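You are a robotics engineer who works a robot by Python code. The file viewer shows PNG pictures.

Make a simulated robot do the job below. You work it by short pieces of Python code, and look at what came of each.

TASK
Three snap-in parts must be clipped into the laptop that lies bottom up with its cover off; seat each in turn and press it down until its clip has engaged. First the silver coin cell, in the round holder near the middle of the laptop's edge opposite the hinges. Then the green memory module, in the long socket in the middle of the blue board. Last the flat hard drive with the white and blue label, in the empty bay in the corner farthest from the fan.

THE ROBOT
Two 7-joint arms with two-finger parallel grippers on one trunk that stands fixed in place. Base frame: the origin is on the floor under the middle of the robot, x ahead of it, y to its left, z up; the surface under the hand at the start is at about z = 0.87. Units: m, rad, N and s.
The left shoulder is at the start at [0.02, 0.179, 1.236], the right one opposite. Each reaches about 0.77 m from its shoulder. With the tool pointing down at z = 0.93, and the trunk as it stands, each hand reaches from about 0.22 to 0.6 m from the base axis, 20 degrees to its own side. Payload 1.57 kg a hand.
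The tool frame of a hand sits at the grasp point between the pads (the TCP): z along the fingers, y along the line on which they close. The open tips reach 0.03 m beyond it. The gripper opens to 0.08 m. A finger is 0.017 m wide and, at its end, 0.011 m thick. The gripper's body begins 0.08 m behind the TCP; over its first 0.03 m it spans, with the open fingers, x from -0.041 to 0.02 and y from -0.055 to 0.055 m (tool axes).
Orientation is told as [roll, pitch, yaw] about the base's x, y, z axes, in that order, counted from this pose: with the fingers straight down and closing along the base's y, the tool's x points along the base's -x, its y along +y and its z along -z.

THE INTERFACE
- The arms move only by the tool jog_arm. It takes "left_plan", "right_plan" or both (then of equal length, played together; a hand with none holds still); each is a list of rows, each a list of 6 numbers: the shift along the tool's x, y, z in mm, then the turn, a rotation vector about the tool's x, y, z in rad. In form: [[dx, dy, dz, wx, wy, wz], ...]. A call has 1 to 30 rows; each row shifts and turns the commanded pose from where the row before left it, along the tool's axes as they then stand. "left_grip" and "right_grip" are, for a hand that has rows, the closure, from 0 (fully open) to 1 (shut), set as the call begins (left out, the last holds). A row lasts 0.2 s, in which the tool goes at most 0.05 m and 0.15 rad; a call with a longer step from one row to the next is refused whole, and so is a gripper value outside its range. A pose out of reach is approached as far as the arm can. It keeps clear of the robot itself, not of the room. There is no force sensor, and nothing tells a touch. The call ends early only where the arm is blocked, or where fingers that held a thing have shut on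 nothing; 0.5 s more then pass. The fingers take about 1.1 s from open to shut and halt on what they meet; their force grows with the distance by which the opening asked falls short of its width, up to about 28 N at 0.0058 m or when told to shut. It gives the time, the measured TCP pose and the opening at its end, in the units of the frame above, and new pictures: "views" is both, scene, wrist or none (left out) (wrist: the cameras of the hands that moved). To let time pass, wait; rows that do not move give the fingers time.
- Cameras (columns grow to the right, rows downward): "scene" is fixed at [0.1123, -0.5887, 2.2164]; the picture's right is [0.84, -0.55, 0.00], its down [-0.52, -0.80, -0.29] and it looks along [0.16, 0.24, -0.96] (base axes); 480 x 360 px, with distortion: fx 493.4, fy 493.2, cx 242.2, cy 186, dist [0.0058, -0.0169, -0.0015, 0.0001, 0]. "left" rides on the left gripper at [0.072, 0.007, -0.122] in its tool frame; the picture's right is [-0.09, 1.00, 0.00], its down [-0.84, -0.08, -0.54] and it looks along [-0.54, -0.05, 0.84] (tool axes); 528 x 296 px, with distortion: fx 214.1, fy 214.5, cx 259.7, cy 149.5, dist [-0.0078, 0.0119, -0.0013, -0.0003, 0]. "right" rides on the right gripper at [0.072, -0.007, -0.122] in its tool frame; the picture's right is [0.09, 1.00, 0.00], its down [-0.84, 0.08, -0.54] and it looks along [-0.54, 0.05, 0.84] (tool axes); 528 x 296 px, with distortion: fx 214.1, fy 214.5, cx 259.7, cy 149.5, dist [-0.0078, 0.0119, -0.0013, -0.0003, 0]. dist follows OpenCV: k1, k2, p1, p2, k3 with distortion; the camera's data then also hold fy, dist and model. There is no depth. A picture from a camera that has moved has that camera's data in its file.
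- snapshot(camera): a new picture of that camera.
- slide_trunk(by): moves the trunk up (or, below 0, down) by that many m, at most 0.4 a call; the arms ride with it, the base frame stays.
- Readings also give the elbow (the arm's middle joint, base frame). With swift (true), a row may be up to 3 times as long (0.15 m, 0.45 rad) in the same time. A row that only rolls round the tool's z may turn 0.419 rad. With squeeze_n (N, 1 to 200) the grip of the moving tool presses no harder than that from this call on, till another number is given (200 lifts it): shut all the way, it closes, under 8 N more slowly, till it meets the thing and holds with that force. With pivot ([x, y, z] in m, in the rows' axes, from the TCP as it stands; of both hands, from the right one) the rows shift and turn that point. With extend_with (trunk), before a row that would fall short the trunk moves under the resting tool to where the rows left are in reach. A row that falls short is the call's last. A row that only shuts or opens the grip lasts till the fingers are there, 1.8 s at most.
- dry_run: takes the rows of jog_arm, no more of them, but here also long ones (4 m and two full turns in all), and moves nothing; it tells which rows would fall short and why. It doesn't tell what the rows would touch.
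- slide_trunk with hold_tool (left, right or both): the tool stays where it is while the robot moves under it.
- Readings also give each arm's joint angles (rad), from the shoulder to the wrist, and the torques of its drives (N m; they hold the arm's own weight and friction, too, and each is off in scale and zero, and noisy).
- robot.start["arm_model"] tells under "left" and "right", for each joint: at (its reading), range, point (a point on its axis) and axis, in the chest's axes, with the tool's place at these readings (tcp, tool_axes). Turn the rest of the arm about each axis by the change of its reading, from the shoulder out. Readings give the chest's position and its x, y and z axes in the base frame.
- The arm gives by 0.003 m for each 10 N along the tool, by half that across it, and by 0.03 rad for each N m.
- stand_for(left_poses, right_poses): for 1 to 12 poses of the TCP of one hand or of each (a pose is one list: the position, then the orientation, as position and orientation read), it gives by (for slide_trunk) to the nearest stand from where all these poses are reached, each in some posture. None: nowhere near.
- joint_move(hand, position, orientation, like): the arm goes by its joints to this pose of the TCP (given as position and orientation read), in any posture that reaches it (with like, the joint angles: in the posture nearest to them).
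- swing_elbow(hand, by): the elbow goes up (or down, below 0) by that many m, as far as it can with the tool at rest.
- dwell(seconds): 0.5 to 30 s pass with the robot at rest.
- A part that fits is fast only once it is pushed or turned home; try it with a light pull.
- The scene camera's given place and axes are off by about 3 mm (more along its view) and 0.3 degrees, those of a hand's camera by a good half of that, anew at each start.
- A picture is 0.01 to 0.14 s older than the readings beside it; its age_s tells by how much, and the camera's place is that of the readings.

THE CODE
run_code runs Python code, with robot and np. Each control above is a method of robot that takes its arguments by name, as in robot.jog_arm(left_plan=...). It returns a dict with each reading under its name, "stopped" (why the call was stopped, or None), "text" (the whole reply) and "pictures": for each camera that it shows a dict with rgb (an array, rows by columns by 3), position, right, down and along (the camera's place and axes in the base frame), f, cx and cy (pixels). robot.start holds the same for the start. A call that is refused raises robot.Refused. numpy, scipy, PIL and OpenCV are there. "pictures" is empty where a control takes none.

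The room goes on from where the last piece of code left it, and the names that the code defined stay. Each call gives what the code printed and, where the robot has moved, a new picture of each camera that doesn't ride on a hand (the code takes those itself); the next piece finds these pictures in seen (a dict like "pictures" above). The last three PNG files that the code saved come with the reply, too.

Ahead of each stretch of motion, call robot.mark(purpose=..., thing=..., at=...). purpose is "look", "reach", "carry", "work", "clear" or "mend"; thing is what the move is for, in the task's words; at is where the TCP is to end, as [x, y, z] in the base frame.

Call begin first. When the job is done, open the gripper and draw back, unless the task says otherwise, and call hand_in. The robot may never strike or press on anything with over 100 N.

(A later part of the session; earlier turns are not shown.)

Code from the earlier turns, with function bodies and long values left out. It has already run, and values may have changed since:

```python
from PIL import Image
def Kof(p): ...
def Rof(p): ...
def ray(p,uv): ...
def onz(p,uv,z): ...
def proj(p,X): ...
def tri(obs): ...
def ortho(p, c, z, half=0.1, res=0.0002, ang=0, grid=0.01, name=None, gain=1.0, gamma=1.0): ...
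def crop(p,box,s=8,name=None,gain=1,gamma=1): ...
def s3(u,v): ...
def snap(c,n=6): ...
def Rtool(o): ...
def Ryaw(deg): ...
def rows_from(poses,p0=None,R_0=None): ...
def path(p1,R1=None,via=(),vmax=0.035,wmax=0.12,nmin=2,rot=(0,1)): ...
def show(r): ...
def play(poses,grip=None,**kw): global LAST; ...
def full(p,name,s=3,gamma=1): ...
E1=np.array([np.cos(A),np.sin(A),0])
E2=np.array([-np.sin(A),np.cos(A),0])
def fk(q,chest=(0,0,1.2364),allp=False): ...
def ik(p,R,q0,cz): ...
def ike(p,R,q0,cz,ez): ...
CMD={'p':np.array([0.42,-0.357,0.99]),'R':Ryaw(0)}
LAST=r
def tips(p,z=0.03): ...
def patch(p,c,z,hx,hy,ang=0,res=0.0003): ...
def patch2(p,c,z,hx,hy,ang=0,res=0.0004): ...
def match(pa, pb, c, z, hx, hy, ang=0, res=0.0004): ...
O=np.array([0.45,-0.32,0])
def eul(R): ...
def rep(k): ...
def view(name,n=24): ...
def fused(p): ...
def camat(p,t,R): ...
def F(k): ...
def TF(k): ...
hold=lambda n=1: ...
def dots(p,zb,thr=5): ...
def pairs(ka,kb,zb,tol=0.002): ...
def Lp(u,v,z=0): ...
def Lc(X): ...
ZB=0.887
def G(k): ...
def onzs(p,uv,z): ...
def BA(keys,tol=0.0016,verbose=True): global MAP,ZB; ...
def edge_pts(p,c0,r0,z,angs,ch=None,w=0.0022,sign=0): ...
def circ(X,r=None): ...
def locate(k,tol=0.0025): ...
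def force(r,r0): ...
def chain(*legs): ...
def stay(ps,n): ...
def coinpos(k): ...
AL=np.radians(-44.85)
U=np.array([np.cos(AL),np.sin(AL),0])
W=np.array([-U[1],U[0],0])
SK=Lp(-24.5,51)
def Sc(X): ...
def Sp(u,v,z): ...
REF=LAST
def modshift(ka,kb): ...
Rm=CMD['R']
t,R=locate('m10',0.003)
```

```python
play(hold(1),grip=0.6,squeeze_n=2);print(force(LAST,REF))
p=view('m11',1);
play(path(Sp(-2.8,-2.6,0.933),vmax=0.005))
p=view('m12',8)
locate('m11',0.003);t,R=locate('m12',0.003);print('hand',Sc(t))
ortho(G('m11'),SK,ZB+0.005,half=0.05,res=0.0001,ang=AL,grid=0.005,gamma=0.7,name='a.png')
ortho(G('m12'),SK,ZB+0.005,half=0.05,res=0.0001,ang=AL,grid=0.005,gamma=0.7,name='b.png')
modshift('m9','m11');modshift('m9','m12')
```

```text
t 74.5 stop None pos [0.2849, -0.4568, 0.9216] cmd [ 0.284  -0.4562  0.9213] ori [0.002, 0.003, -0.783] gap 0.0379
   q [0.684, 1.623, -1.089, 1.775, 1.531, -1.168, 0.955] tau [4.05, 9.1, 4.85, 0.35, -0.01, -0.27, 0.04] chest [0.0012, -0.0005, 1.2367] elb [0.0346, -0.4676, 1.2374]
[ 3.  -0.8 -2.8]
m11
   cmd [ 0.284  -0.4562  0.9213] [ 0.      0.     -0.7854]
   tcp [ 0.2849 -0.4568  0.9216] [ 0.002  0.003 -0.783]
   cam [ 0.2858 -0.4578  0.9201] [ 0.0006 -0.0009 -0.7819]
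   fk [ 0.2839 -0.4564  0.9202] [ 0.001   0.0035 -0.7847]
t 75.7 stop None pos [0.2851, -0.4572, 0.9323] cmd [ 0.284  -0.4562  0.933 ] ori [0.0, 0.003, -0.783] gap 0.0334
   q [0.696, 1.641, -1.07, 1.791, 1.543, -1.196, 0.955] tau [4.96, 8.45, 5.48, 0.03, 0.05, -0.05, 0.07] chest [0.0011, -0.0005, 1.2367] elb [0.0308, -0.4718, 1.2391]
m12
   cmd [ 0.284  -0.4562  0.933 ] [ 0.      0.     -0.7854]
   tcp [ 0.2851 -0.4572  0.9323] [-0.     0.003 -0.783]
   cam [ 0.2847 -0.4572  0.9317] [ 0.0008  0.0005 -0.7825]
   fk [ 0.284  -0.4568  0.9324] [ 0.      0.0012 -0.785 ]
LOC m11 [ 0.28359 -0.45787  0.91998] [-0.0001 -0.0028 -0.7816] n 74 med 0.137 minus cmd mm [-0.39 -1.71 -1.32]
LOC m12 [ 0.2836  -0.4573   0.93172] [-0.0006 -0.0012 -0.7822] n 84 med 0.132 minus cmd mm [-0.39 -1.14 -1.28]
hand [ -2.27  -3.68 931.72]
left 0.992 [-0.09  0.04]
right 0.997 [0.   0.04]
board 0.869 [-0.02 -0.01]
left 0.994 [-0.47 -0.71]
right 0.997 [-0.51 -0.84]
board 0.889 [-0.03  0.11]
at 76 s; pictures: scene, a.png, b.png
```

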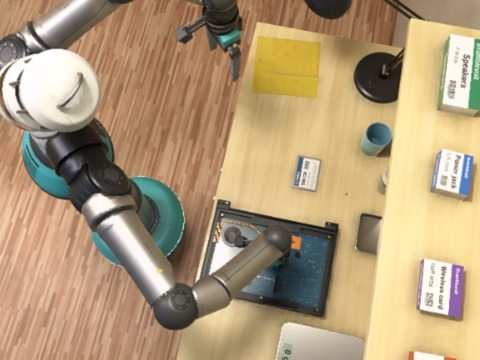

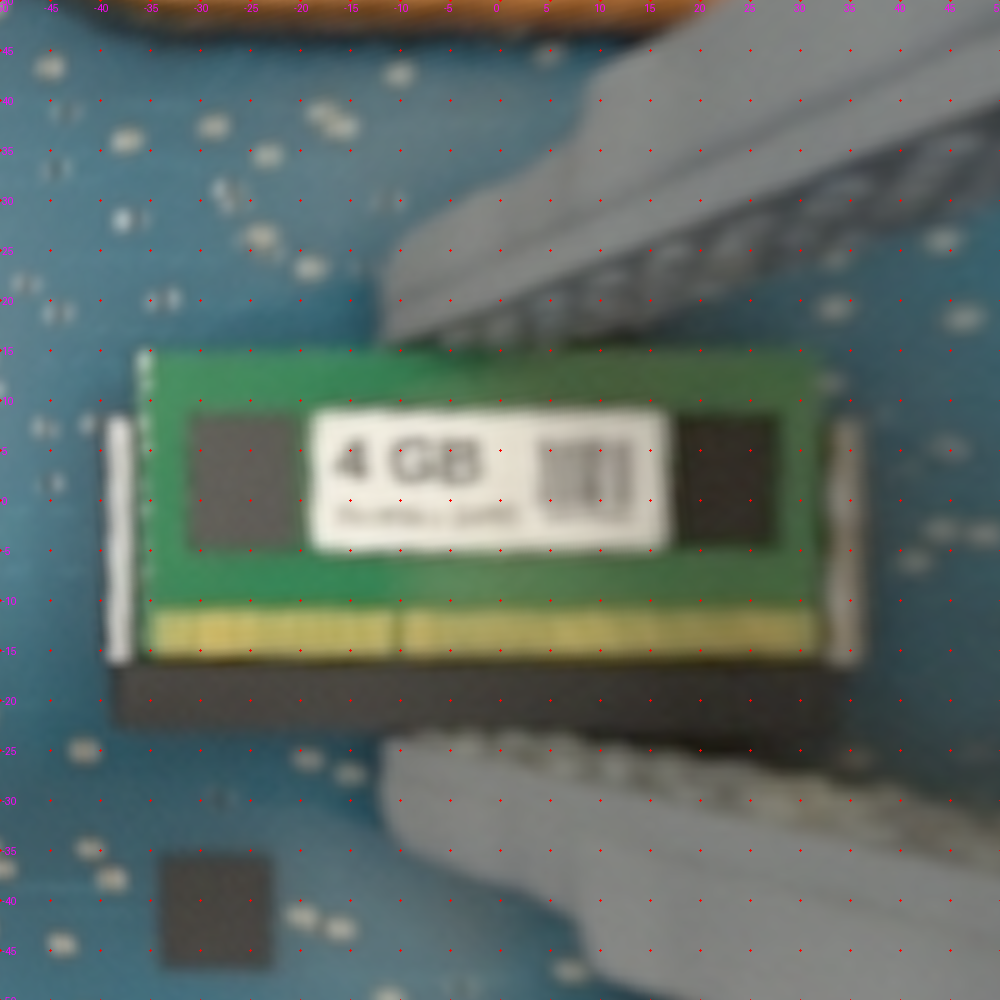

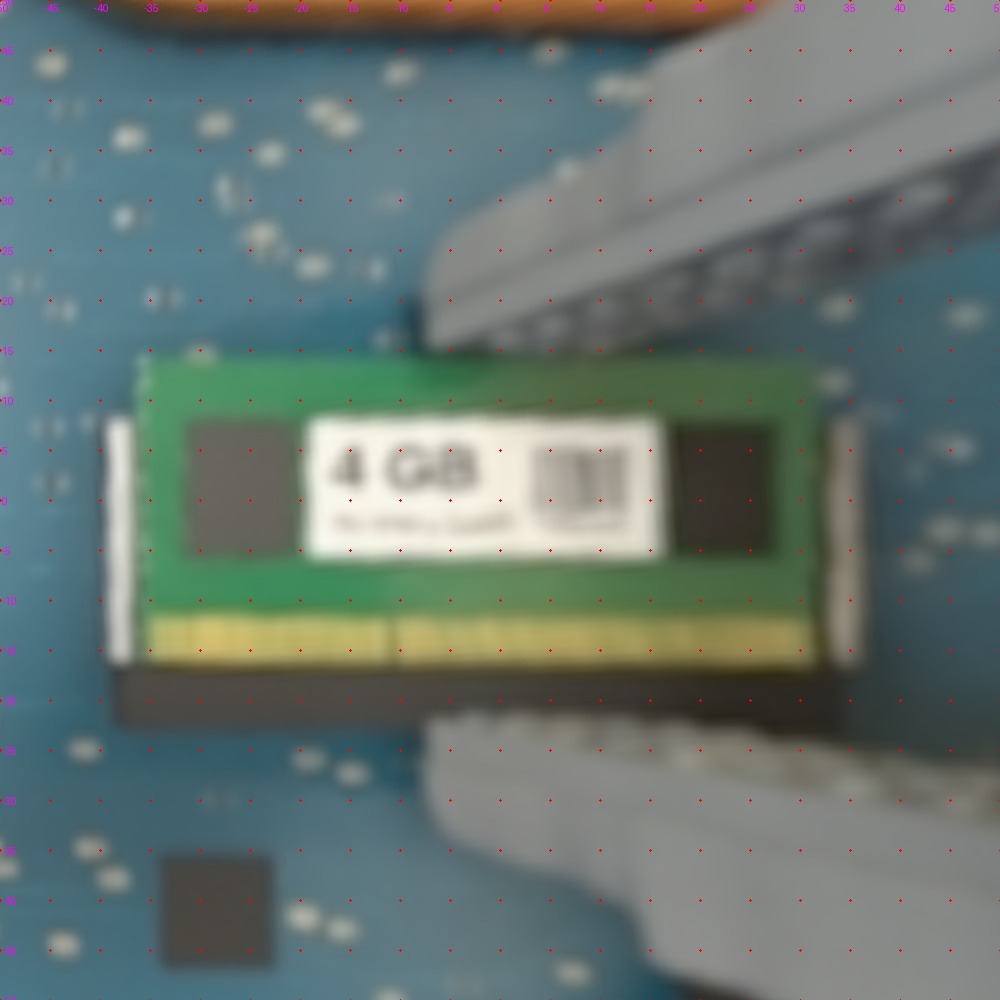

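```python
robot.mark(purpose='work',thing='green memory module',at=[float(x) for x in Sp(-2,-0.5,0.9227)])
Rm=CMD['R']
play([(Sp(-2.6,v,z),Rm) for v,z in((-1.5,0.9325),(0,0.9315),(0.3,0.930),(0.3,0.928),(0.3,0.9255),(0.3,0.922),(0.3,0.917),(0.3,0.9125),(0.3,0.9095),(0.3,0.9095),(0.3,0.9095))],grip=1.0,squeeze_n=12);print(force(LAST,REF))
p=view('m13',4);t,R=locate('m13',0.003);print('hand',Sc(t))
ortho(G('m13'),SK,ZB+0.005,half=0.05,res=0.0001,ang=AL,grid=0.005,gamma=0.7,name='a.png')
modshift('m9','m13')
play(path(Sp(-2.6,0.3,0.934),vmax=0.009))
p=view('m14',12);t,R=locate('m14',0.003);print('hand',Sc(t))
ortho(G('m14'),SK,ZB+0.005,half=0.05,res=0.0001,ang=AL,grid=0.005,gamma=0.7,name='b.png')
modshift('m9','m14')
```

```text
t 78.0 stop None pos [0.2867, -0.4549, 0.9235] cmd [ 0.2862 -0.4542  0.9095] ori [0.004, -0.01, -0.788] gap 0.0
   q [0.681, 1.616, -1.075, 1.773, 1.522, -1.173, 0.963] tau [-1.88, 2.16, -1.66, -0.16, -0.22, 0.94, 0.04] chest [-0.0015, 0.0015, 1.237] elb [0.035, -0.4698, 1.2345]
[-2.2 -0.  26.9]
m13
   cmd [ 0.2862 -0.4542  0.9095] [ 0.      0.     -0.7854]
   tcp [ 0.2867 -0.4549  0.9235] [ 0.004 -0.01  -0.788]
   cam [ 0.2861 -0.4552  0.923 ] [ 0.0037 -0.0082 -0.7842]
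   fk [ 0.288  -0.4561  0.9217] [ 0.0029 -0.0052 -0.7861]
LOC m13 [ 0.28668 -0.45544  0.92277] [ 0.0014 -0.0111 -0.7844] n 92 med 0.159 minus cmd mm [ 0.51 -1.19 13.27]
hand [ -1.4   -0.19 922.77]
left 0.994 [0.03 0.08]
right 0.164 [1.46 6.45]
board 0.921 [-0.02  0.06]
t 79.3 stop None pos [0.2881, -0.4549, 0.9344] cmd [ 0.2862 -0.4542  0.934 ] ori [0.001, -0.002, -0.785] gap 0.0
   q [0.693, 1.635, -1.056, 1.792, 1.539, -1.204, 0.962] tau [4.55, 8.32, 5.37, -0.29, 0.12, 0.07, -0.02] chest [0.0002, -0.0003, 1.2358] elb [0.0375, -0.4734, 1.2416]
m14
   cmd [ 0.2862 -0.4542  0.934 ] [ 0.      0.     -0.7854]
   tcp [ 0.2881 -0.4549  0.9344] [ 0.001 -0.002 -0.785]
   cam [ 0.287  -0.4555  0.9349] [ 0.0017 -0.002  -0.7819]
   fk [ 0.287  -0.4551  0.9342] [ 0.0022 -0.0019 -0.7851]
LOC m14 [ 0.28651 -0.4557   0.93335] [-0.0017 -0.0048 -0.7821] n 99 med 0.145 minus cmd mm [ 0.34 -1.46 -0.65]
hand [ -1.33  -0.49 933.35]
left 0.994 [-0.03  0.11]
right 0.323 [-3.62  4.56]
board 0.894 [0.04 0.08]
at 79 s; pictures: scene, a.png, b.png
```

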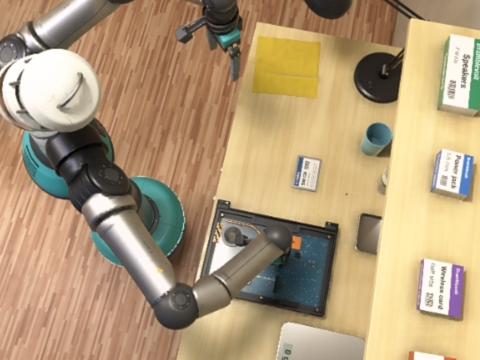

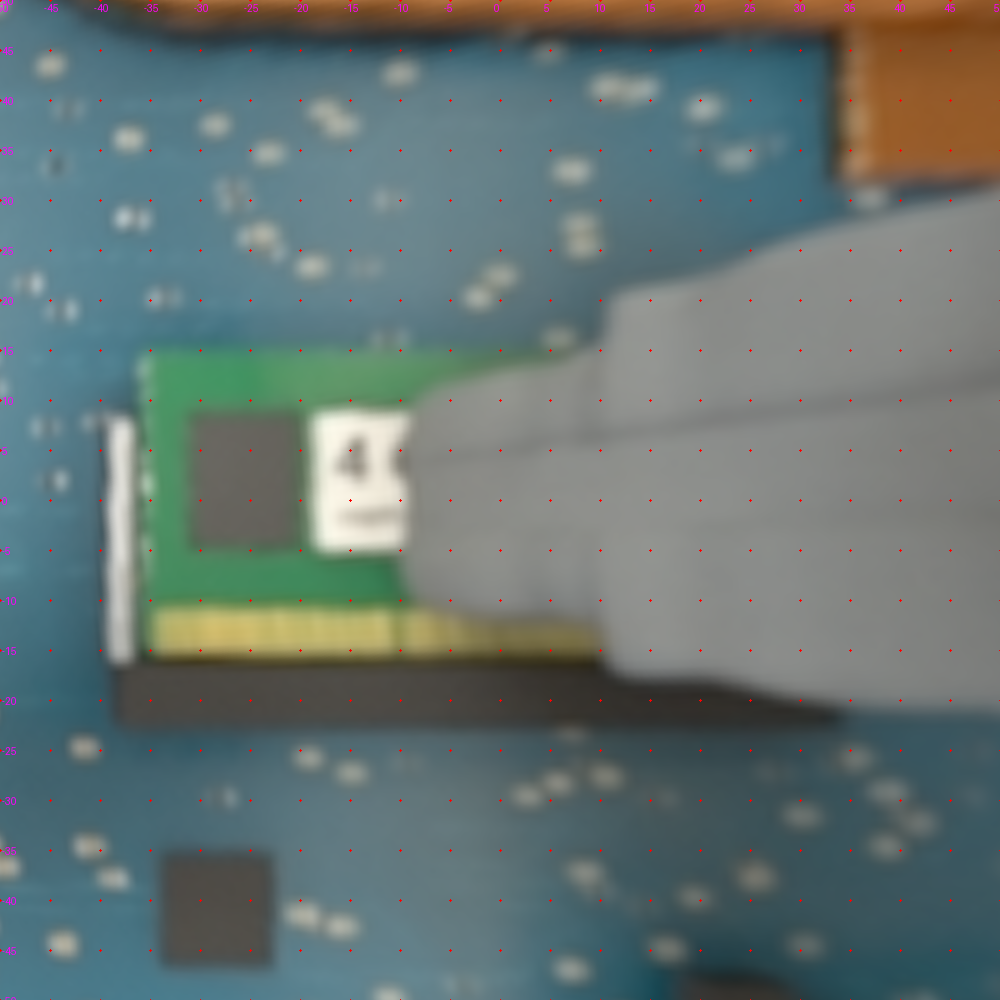

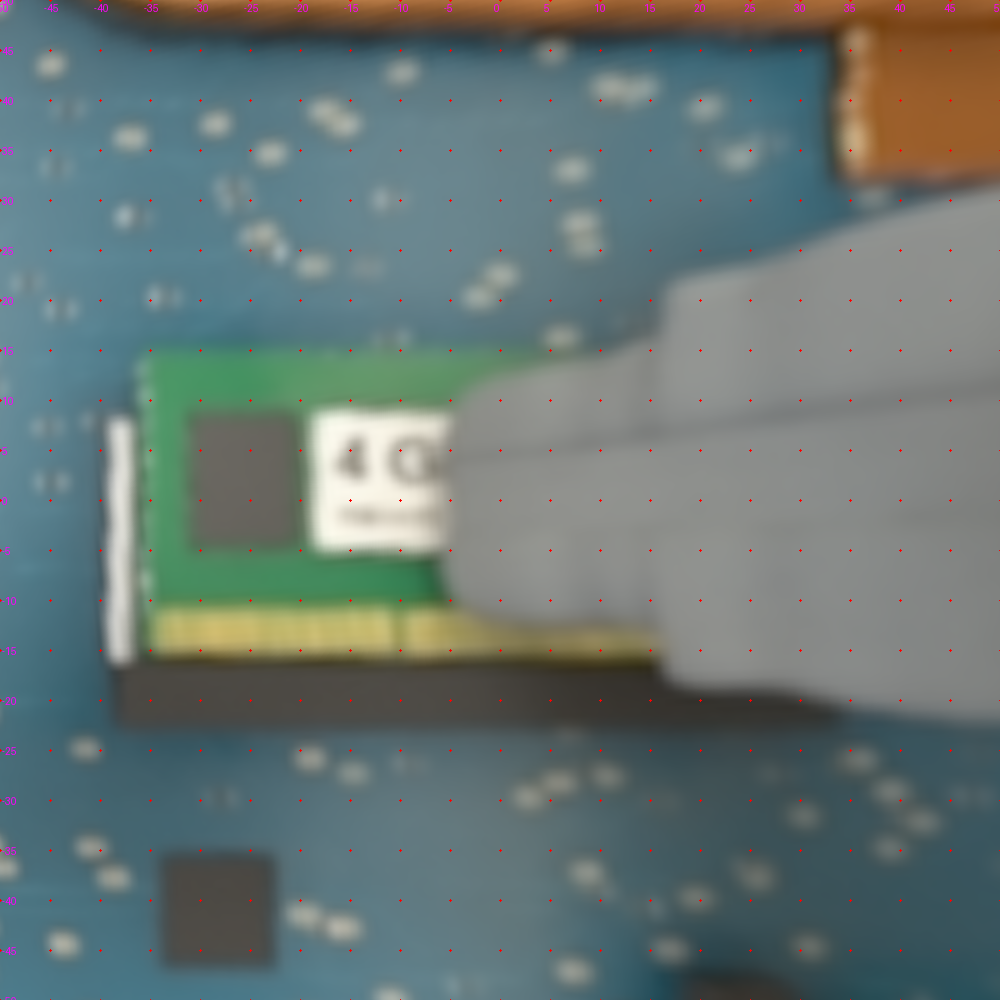

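```python
BAY=Sp(82,-71,0)
def Bc(X): return np.round([(X-BAY)@U*1000,(X-BAY)@W*1000,X[2]*1000],2)
ims=[np.array(ortho(G(k),BAY,ZB+0.005,half=0.07,res=0.0002,ang=AL,grid=0.01,gamma=0.55)) for k in('start','h1','m4','m14')]
Image.fromarray(np.vstack([np.hstack(ims[:2]),np.hstack(ims[2:])])).save('a.png')
for k in('start','h1','m4','m14'):print(k,Bc(G(k)['position']))
HD=O+0.0355*E1+0.046*E2;print(HD)
ims=[np.array(ortho(c,HD,0.877,half=0.07,res=0.0002,ang=np.radians(45),grid=0.01,gamma=0.8)) for c in(G('start'),G('c1'),F('m1'),G('m4'))]
Image.fromarray(np.vstack([np.hstack(ims[:2]),np.hstack(ims[2:])])).save('b.png')
```

```text
start [-162.38   30.74 1262.75]
h1 [-181.32  -60.45 1075.4 ]
m4 [-152.81   64.2  1064.99]
m14 [-155.72   65.13 1055.55]
[ 0.50749085 -0.31157074  0.        ]
at 79 s; pictures: a.png, b.png
```

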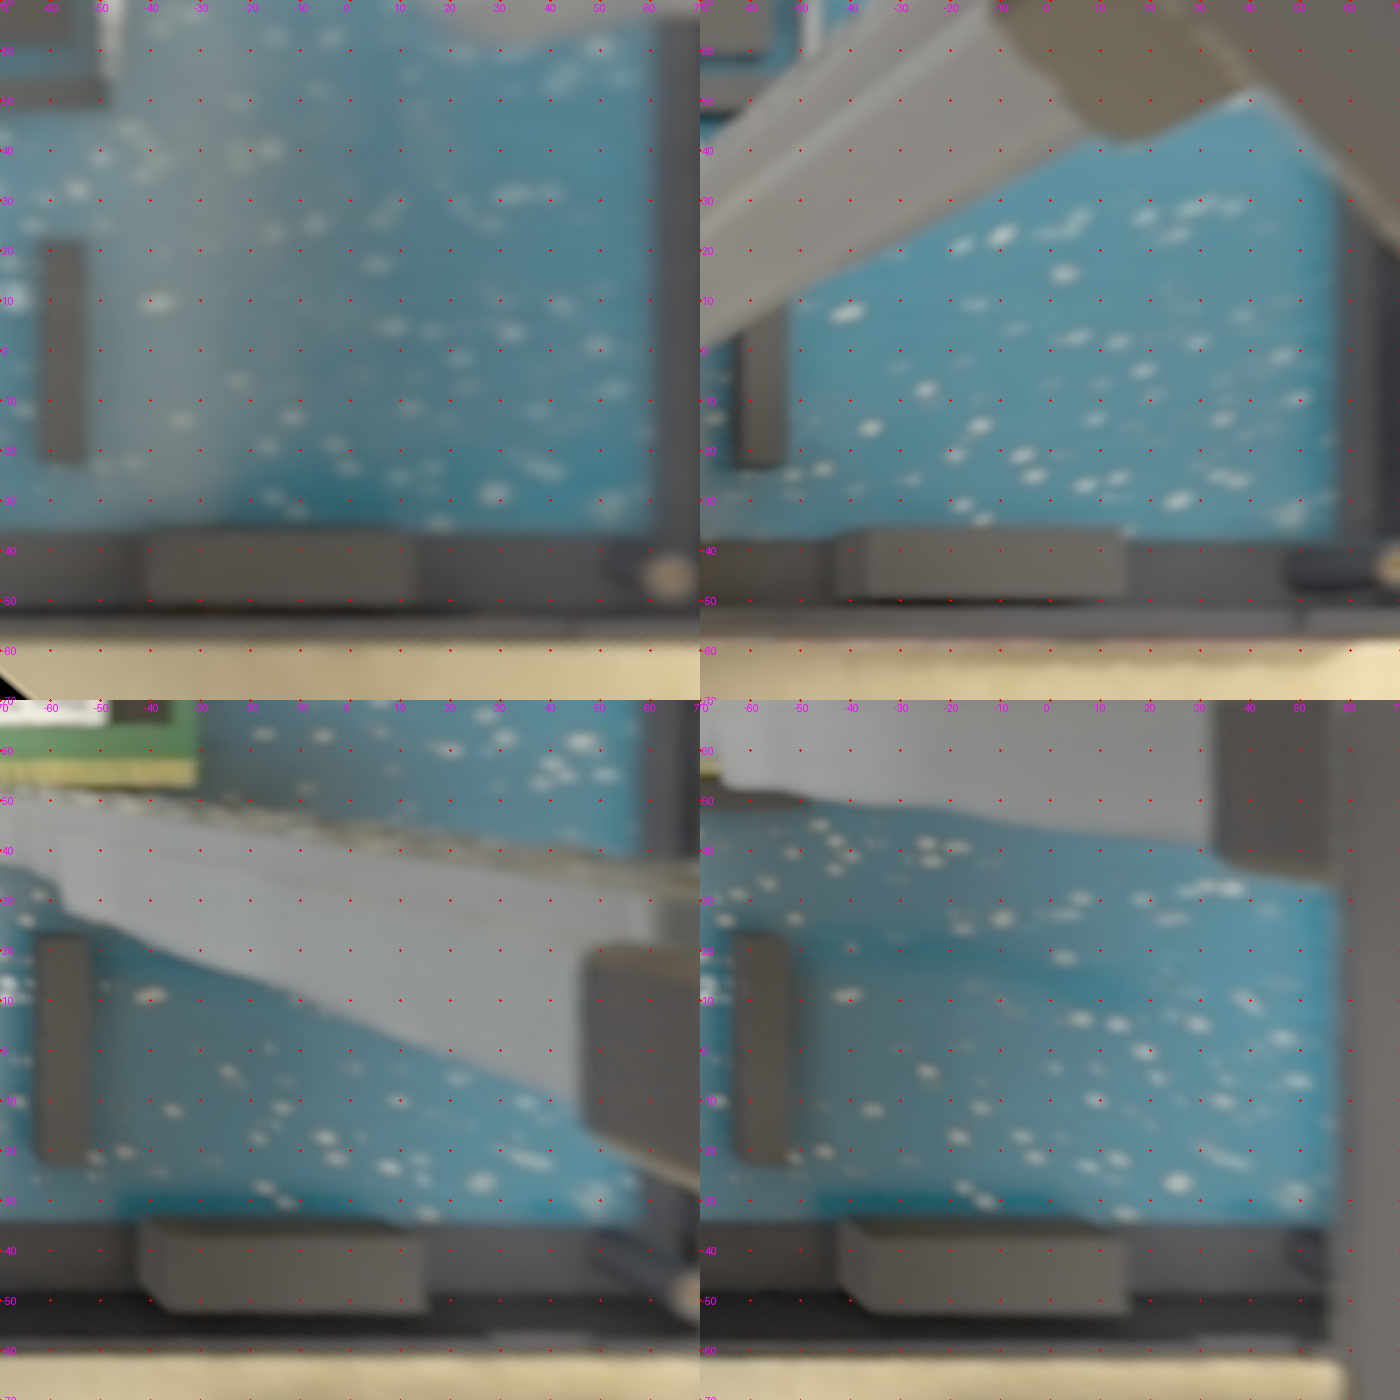

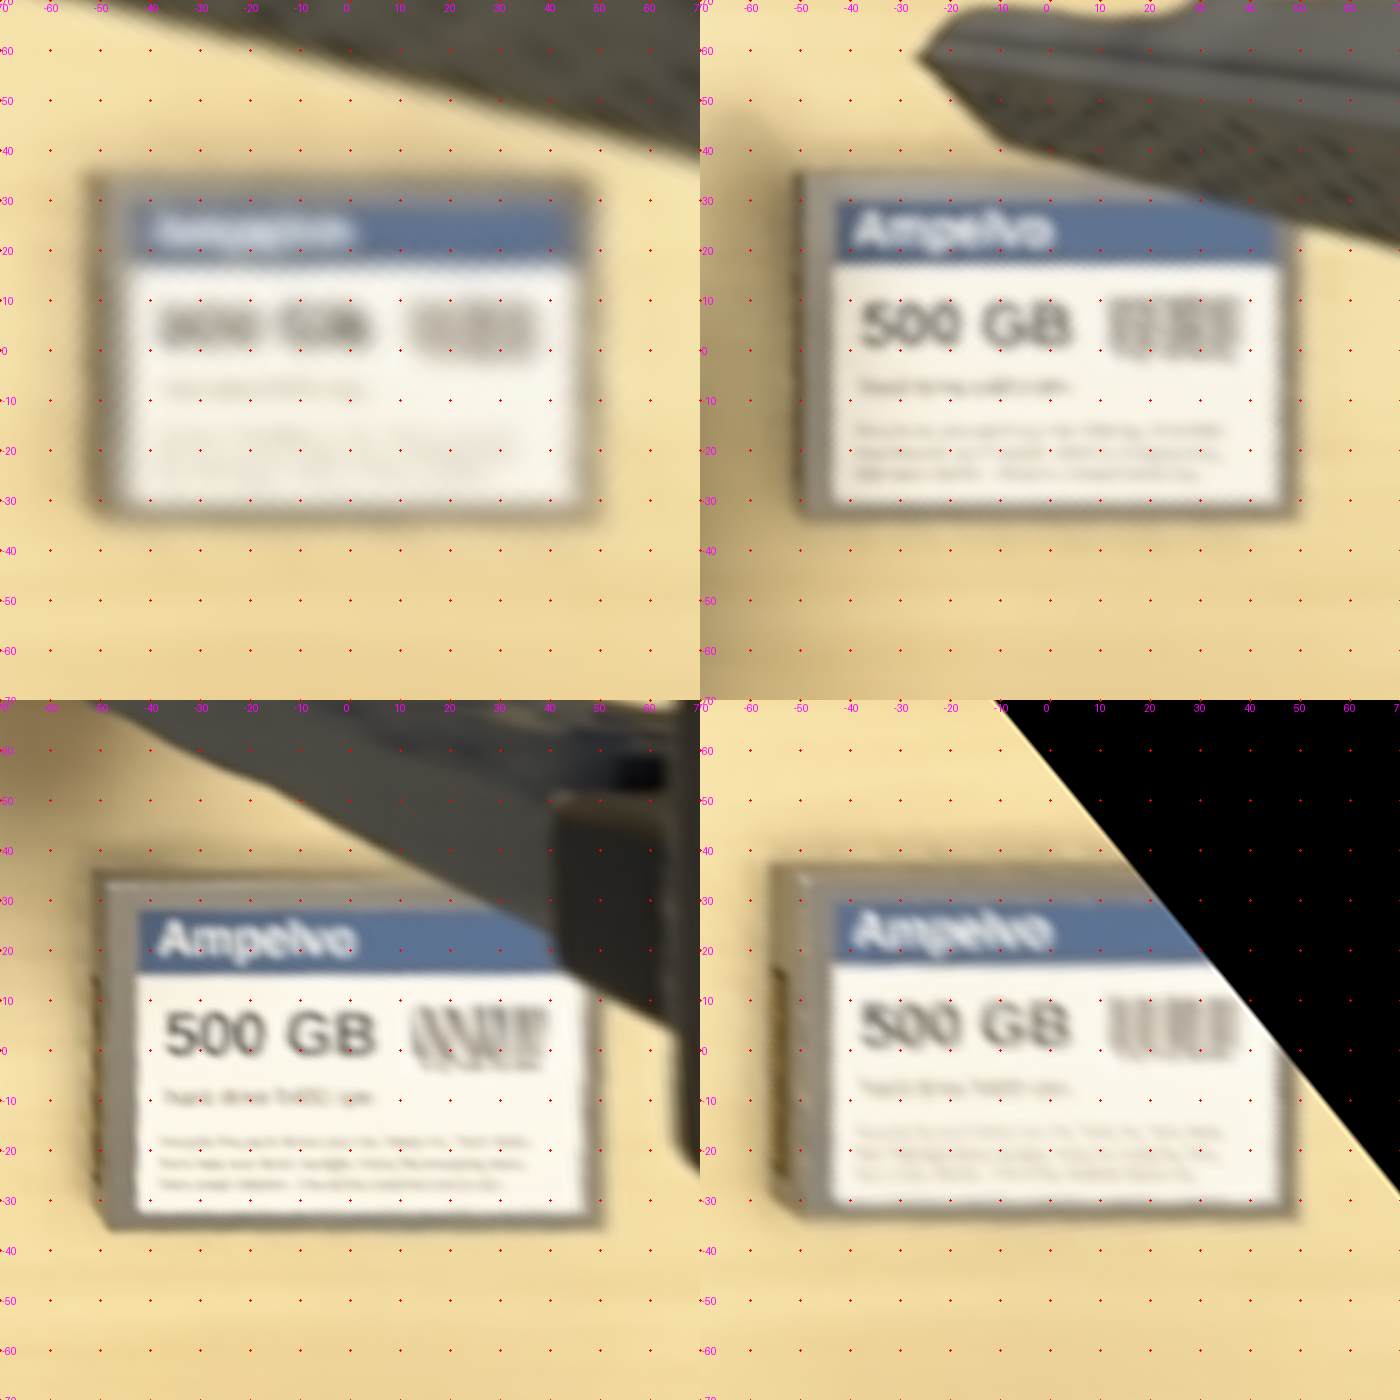

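```python
X45=np.array([1,1,0])/2**.5;Y45=np.array([-1,1,0])/2**.5
HG=HD+0.026*X45-0.0007*Y45;print(HG)
ps=path([HG[0],HG[1],0.922],Ryaw(45),via=[[0.29,-0.452,0.99],[HG[0]-0.02,HG[1]-0.015,0.99],[HG[0],HG[1],0.975]],vmax=0.04,rot=(0,0.95),wmax=0.145)
print(len(ps))
BG=BAY+0.025*U+0.0013*W
rest=[(np.array([HG[0],HG[1],0.9]),Ryaw(45)),(np.array([HG[0],HG[1],0.96]),Ryaw(45)),(np.array([BG[0],BG[1],0.96]),Ryaw(-45)),(np.array([BG[0],BG[1],0.91]),Ryaw(-45))]
d=robot.dry_run(right_plan=rows_from(ps+rest))['text'];print(d)
if 'every row' in d:
    robot.mark(purpose='reach',thing='flat hard drive',at=[float(HG[0]),float(HG[1]),0.901])
    play(ps,grip=0.0)
    p=view('d1',12);full(p,'a.png')
    t,R=fused(p)
    ortho(TF('d1'),(-0.025,0),0.877-t[2],half=0.07,res=0.00014,grid=0.01,name='b.png')
```

```text
[ 0.5263706  -0.29368094  0.        ]
16
every row is in reach
t 83.0 stop None pos [0.5262, -0.2963, 0.9234] cmd [ 0.5264 -0.2937  0.922 ] ori [0.001, 0.002, 0.784] gap 0.08
   q [1.182, 0.613, -1.117, 0.89, 1.189, -1.539, -0.572] tau [13.27, 2.59, 3.98, 2.15, -0.07, 0.03, 0.07] chest [0.0001, -0.0004, 1.236] elb [0.2603, -0.3242, 1.1495]
d1
   cmd [ 0.5264 -0.2937  0.922 ] [0.     0.     0.7854]
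   tcp [ 0.5262 -0.2963  0.9234] [0.001 0.002 0.784]
   cam [ 0.5275 -0.2947  0.9231] [0.0012 0.0005 0.7846]
   fk [ 0.5265 -0.2954  0.9228] [0.0006 0.0001 0.7827]
at 83 s; pictures: scene, a.png, b.png
```

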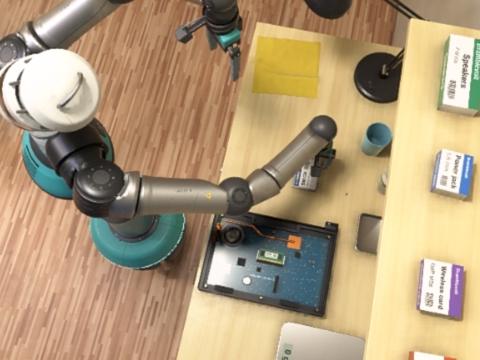

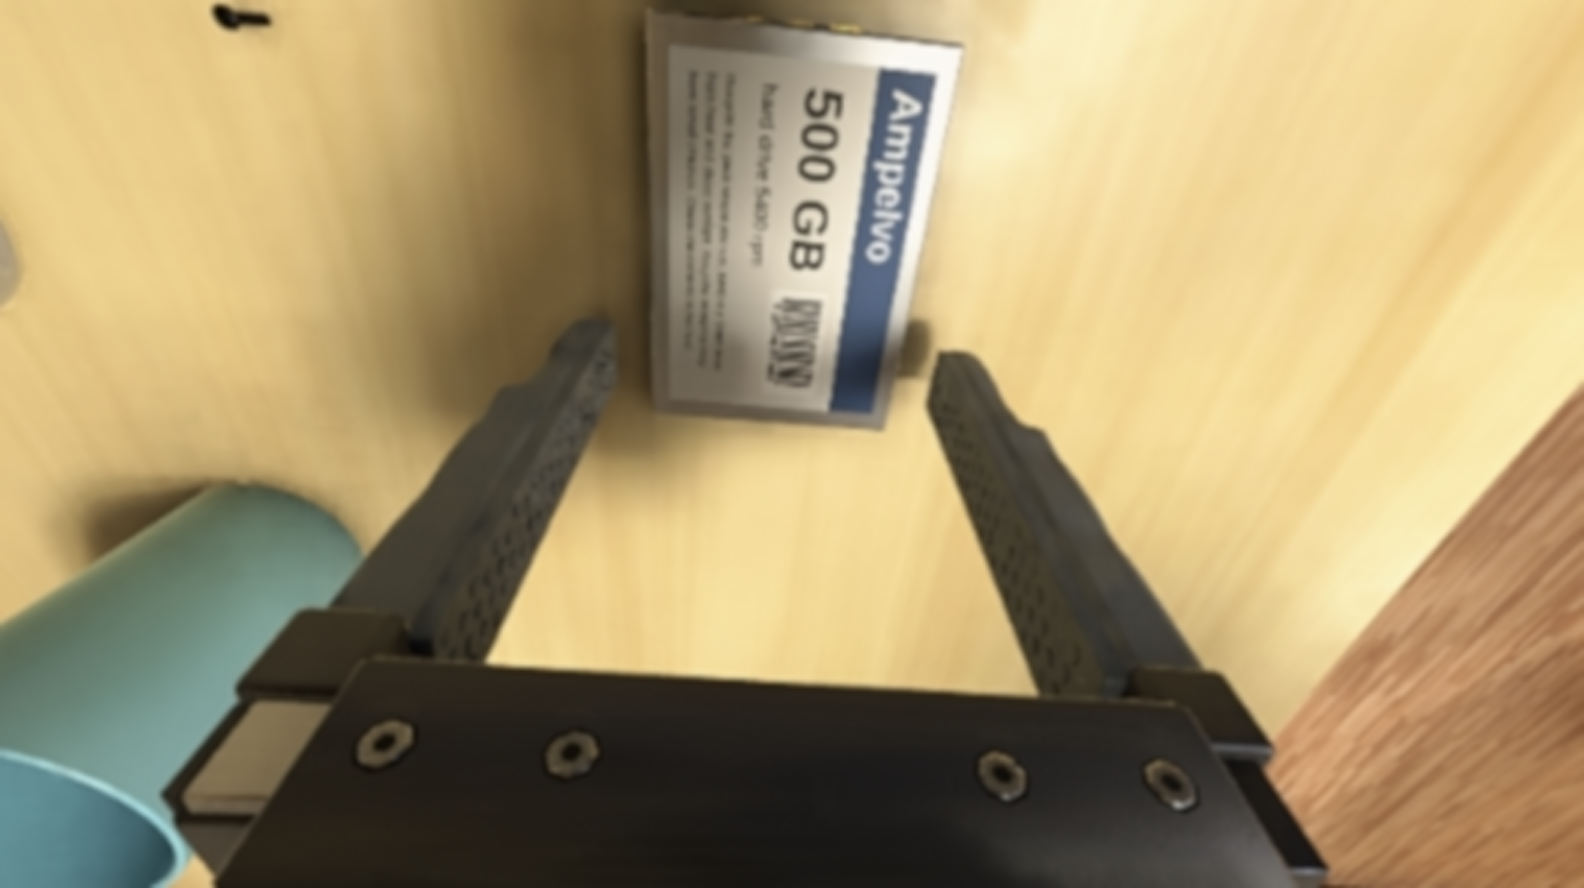

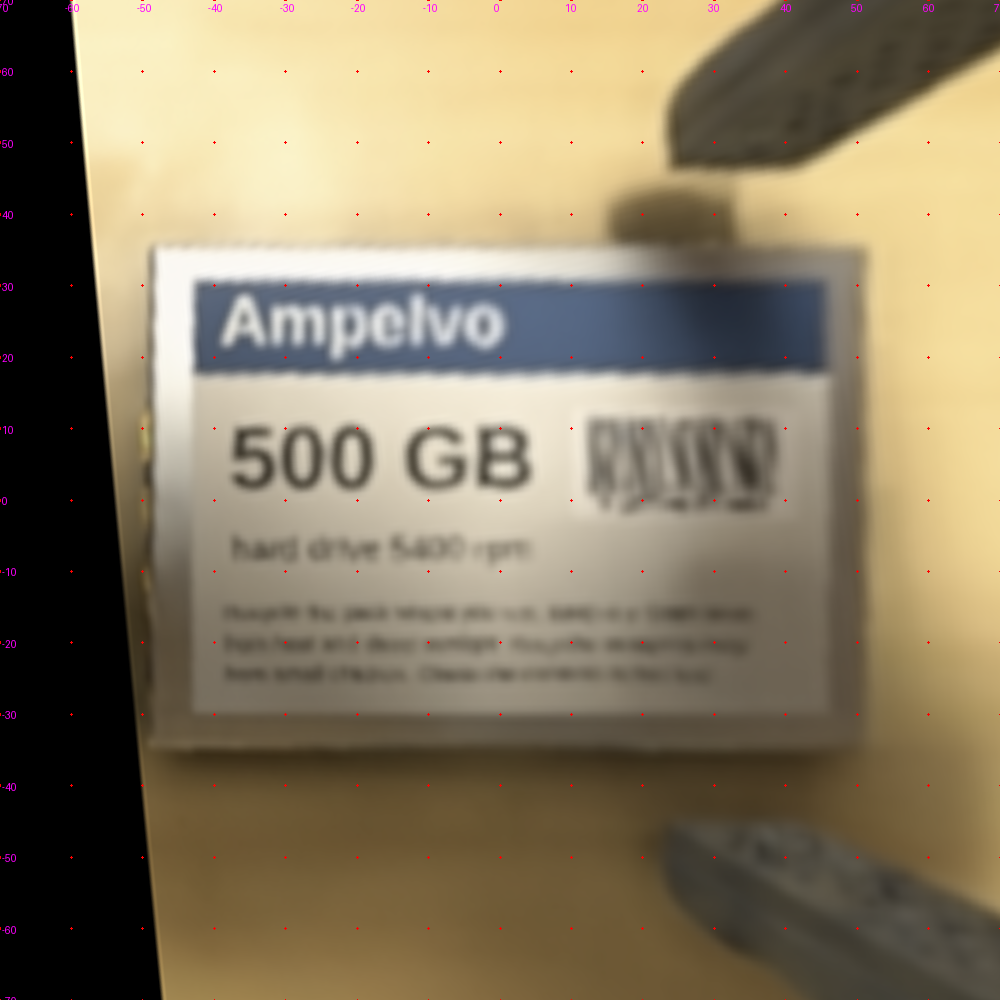

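```python
g=HG+0.001*X45+0.0002*Y45;REF=LAST
play(path([g[0],g[1],0.9003],vmax=0.009));print(force(LAST,REF))
r=play(hold(1),grip=1.0,squeeze_n=20)
p=view('d2',8);t,R=fused(p);print(t);DZ=0.877-t[2]
ortho(TF('d2'),(-0.025,0),DZ,half=0.07,res=0.00014,grid=0.01,name='b.png')
```

```text
t 84.2 stop None pos [0.5271, -0.293, 0.8996] cmd [ 0.5269 -0.2928  0.9003] ori [0.001, 0.002, 0.782] gap 0.08
   q [1.154, 0.579, -1.119, 0.829, 1.175, -1.489, -0.595] tau [12.83, 2.8, 3.63, 1.94, -0.03, 0.03, 0.04] chest [0.0002, -0.0002, 1.236] elb [0.2604, -0.3187, 1.1429]
[0.1 0.4 0.9]
t 85.1 stop None pos [0.5271, -0.2931, 0.8996] cmd [ 0.5269 -0.2928  0.9003] ori [0.001, 0.002, 0.782] gap 0.0693
   q [1.154, 0.579, -1.119, 0.829, 1.175, -1.489, -0.595] tau [13.02, 2.39, 3.63, 2.04, 0.05, 0.06, 0.0] chest [0.0002, -0.0003, 1.236] elb [0.2604, -0.3187, 1.1429]
d2
   cmd [ 0.5269 -0.2928  0.9003] [0.     0.     0.7854]
   tcp [ 0.5271 -0.2931  0.8996] [0.001 0.002 0.782]
   cam [ 0.5284 -0.293   0.8991] [0.001  0.0002 0.7849]
   fk [ 0.5279 -0.2931  0.9005] [ 0.0004 -0.0005  0.7821]
[ 0.52780884 -0.29305686  0.89974151]
at 85 s; pictures: scene, b.png
```

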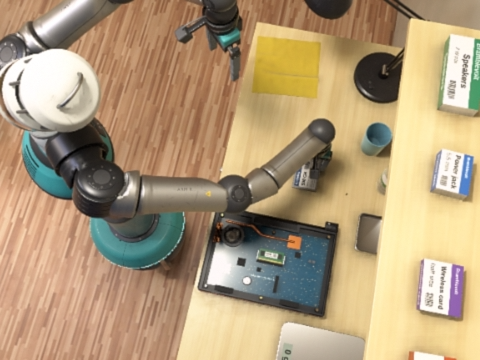

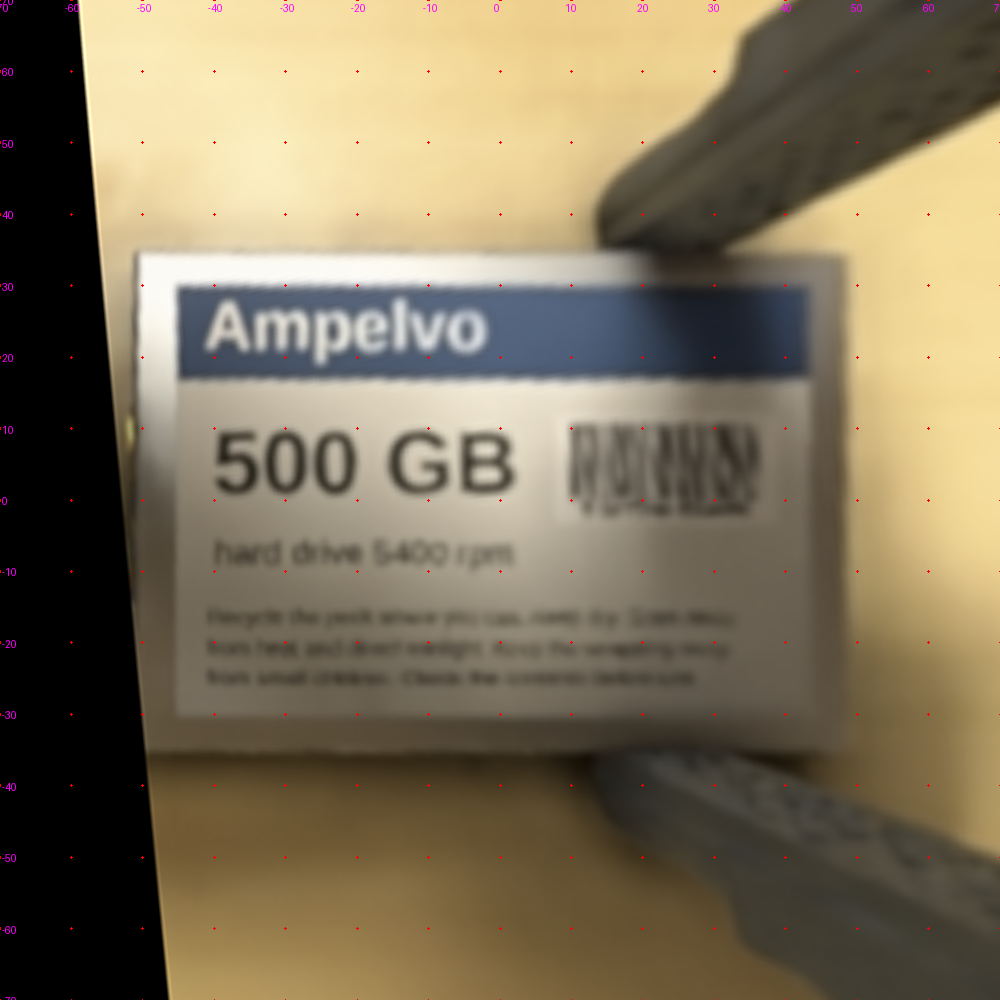

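```python
def Bp(u,v,z): return np.array([BAY[0],BAY[1],z])+u/1000*U+v/1000*W
DOFF=np.array([0.0262,-0.0002,0.03])
robot.mark(purpose='carry',thing='flat hard drive',at=[float(x) for x in Bp(25.5,1.5,0.9185)])
s0=CMD['p']
ps=path(Bp(24.8,3.0,0.945),Ryaw(-45),via=[[s0[0],s0[1],0.98],[s0[0]-0.005,s0[1]-0.005,0.99],Bp(24.8,3,0.995)],vmax=0.035,rot=(0.1,0.95),wmax=0.145)
print(len(ps));play(ps);REF=LAST
p=view('d3',12);t,R=locate('d3',0.003);print('drive',Bc(t+R@DOFF))
full(p,'a.png',gamma=0.7)
ortho(TF('d3'),(-0.025,0),DZ,half=0.07,res=0.00014,grid=0.01,name='b.png')
for u in(-0.05,0.0):print(match(TF('d2'),TF('d3'),(u,0.008),DZ,0.016,0.016)[2:])
```

```text
17
t 88.9 stop None pos [0.3158, -0.5818, 0.9436] cmd [ 0.3156 -0.5798  0.945 ] ori [-0.001, -0.001, -0.786] gap 0.0693
   q [0.787, 1.431, -0.946, 1.114, 1.55, -1.388, 0.44] tau [6.11, 9.89, 4.93, 0.72, 0.0, 0.04, 0.01] chest [0.0003, -0.0004, 1.2354] elb [0.0758, -0.4643, 1.2011]
d3
   cmd [ 0.3156 -0.5798  0.945 ] [ 0.      0.     -0.7854]
   tcp [ 0.3158 -0.5818  0.9436] [-0.001 -0.001 -0.786]
   cam [ 0.3153 -0.5812  0.9426] [ 0.0012 -0.0014 -0.7852]
   fk [ 0.3156 -0.5812  0.9443] [ 0.0009 -0.0011 -0.7881]
LOC d3 [ 0.31526 -0.58253  0.94334] [ 0.0009 -0.0018 -0.7836] n 49 med 0.098 minus cmd mm [-0.3  -2.71 -1.66]
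drive [  0.35   0.72 913.29]
(np.float64(0.9856944752853073), array([ 0.04237661, -0.00473325]))
(np.float64(0.9227122992375182), array([-0.03507474, -0.04451652]))
at 89 s; pictures: scene, a.png, b.png
```

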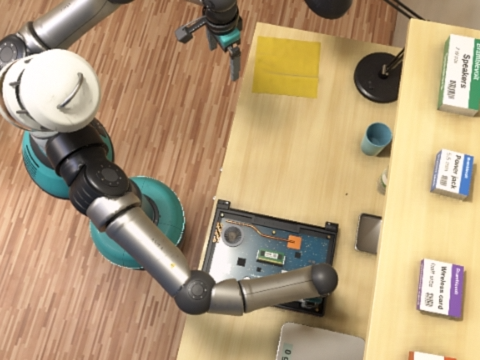

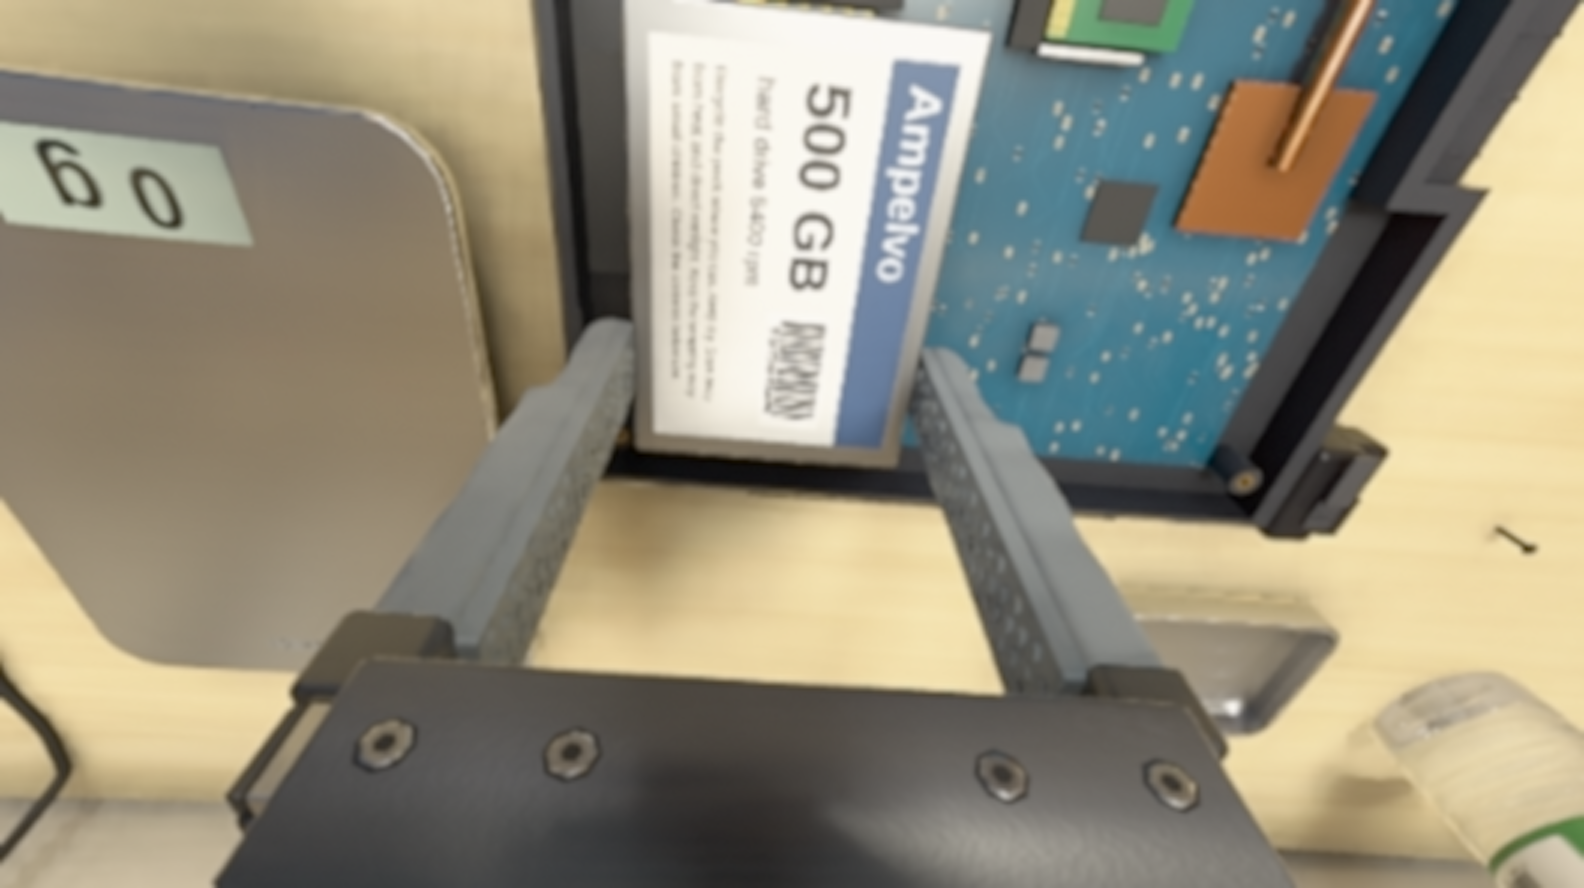

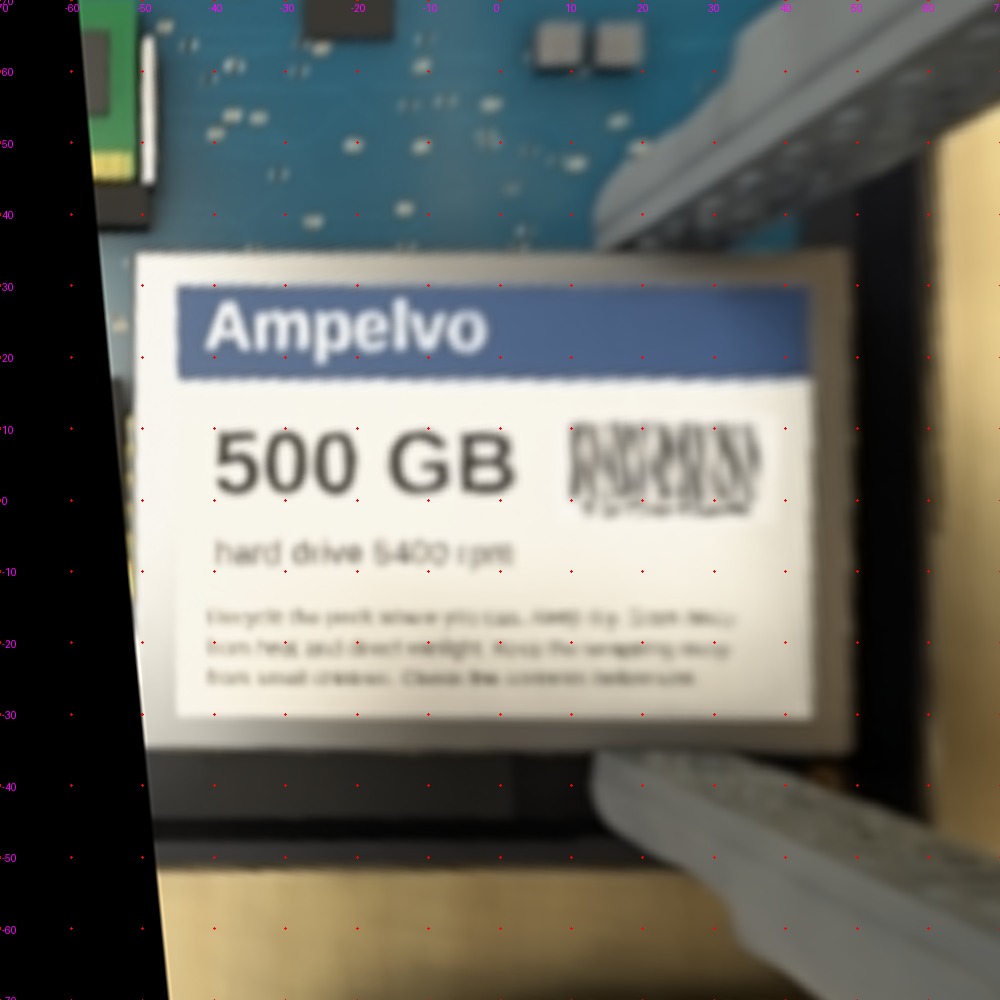

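```python
DOFF=np.array([0.0258,-0.0002,0.03])
play(path(Bp(23.7,4.0,0.929),via=[Bp(23.7,4.0,0.938)],vmax=0.008));print(force(LAST,REF));REF=LAST
p=view('d4',12);t,R=locate('d4',0.003);print('drive',Bc(t+R@DOFF))
ortho(G('d4'),BAY,ZB+0.007,half=0.07,res=0.00014,ang=AL,grid=0.01,name='b.png',gamma=0.7)
```

```text
t 89.9 stop None pos [0.3171, -0.5784, 0.9278] cmd [ 0.3155 -0.5783  0.929 ] ori [-0.001, -0.001, -0.786] gap 0.0693
   q [0.759, 1.415, -0.956, 1.105, 1.555, -1.347, 0.442] tau [6.56, 9.36, 5.21, 0.22, -0.15, -0.1, 0.05] chest [0.0003, -0.0004, 1.2354] elb [0.0787, -0.4625, 1.1968]
[-1.2  0.6  0.6]
d4
   cmd [ 0.3155 -0.5783  0.929 ] [ 0.      0.     -0.7854]
   tcp [ 0.3171 -0.5784  0.9278] [-0.001 -0.001 -0.786]
   cam [ 0.3164 -0.5792  0.9276] [-0.0009 -0.0007 -0.7871]
   fk [ 0.3164 -0.5789  0.9289] [ 0.0016 -0.0025 -0.7877]
LOC d4 [ 0.31516 -0.57981  0.92711] [ 0.0038 -0.0062 -0.7858] n 44 med 0.08 minus cmd mm [-0.33 -1.47 -1.89]
drive [ -1.11   2.72 896.95]
at 90 s; pictures: scene, b.png
```

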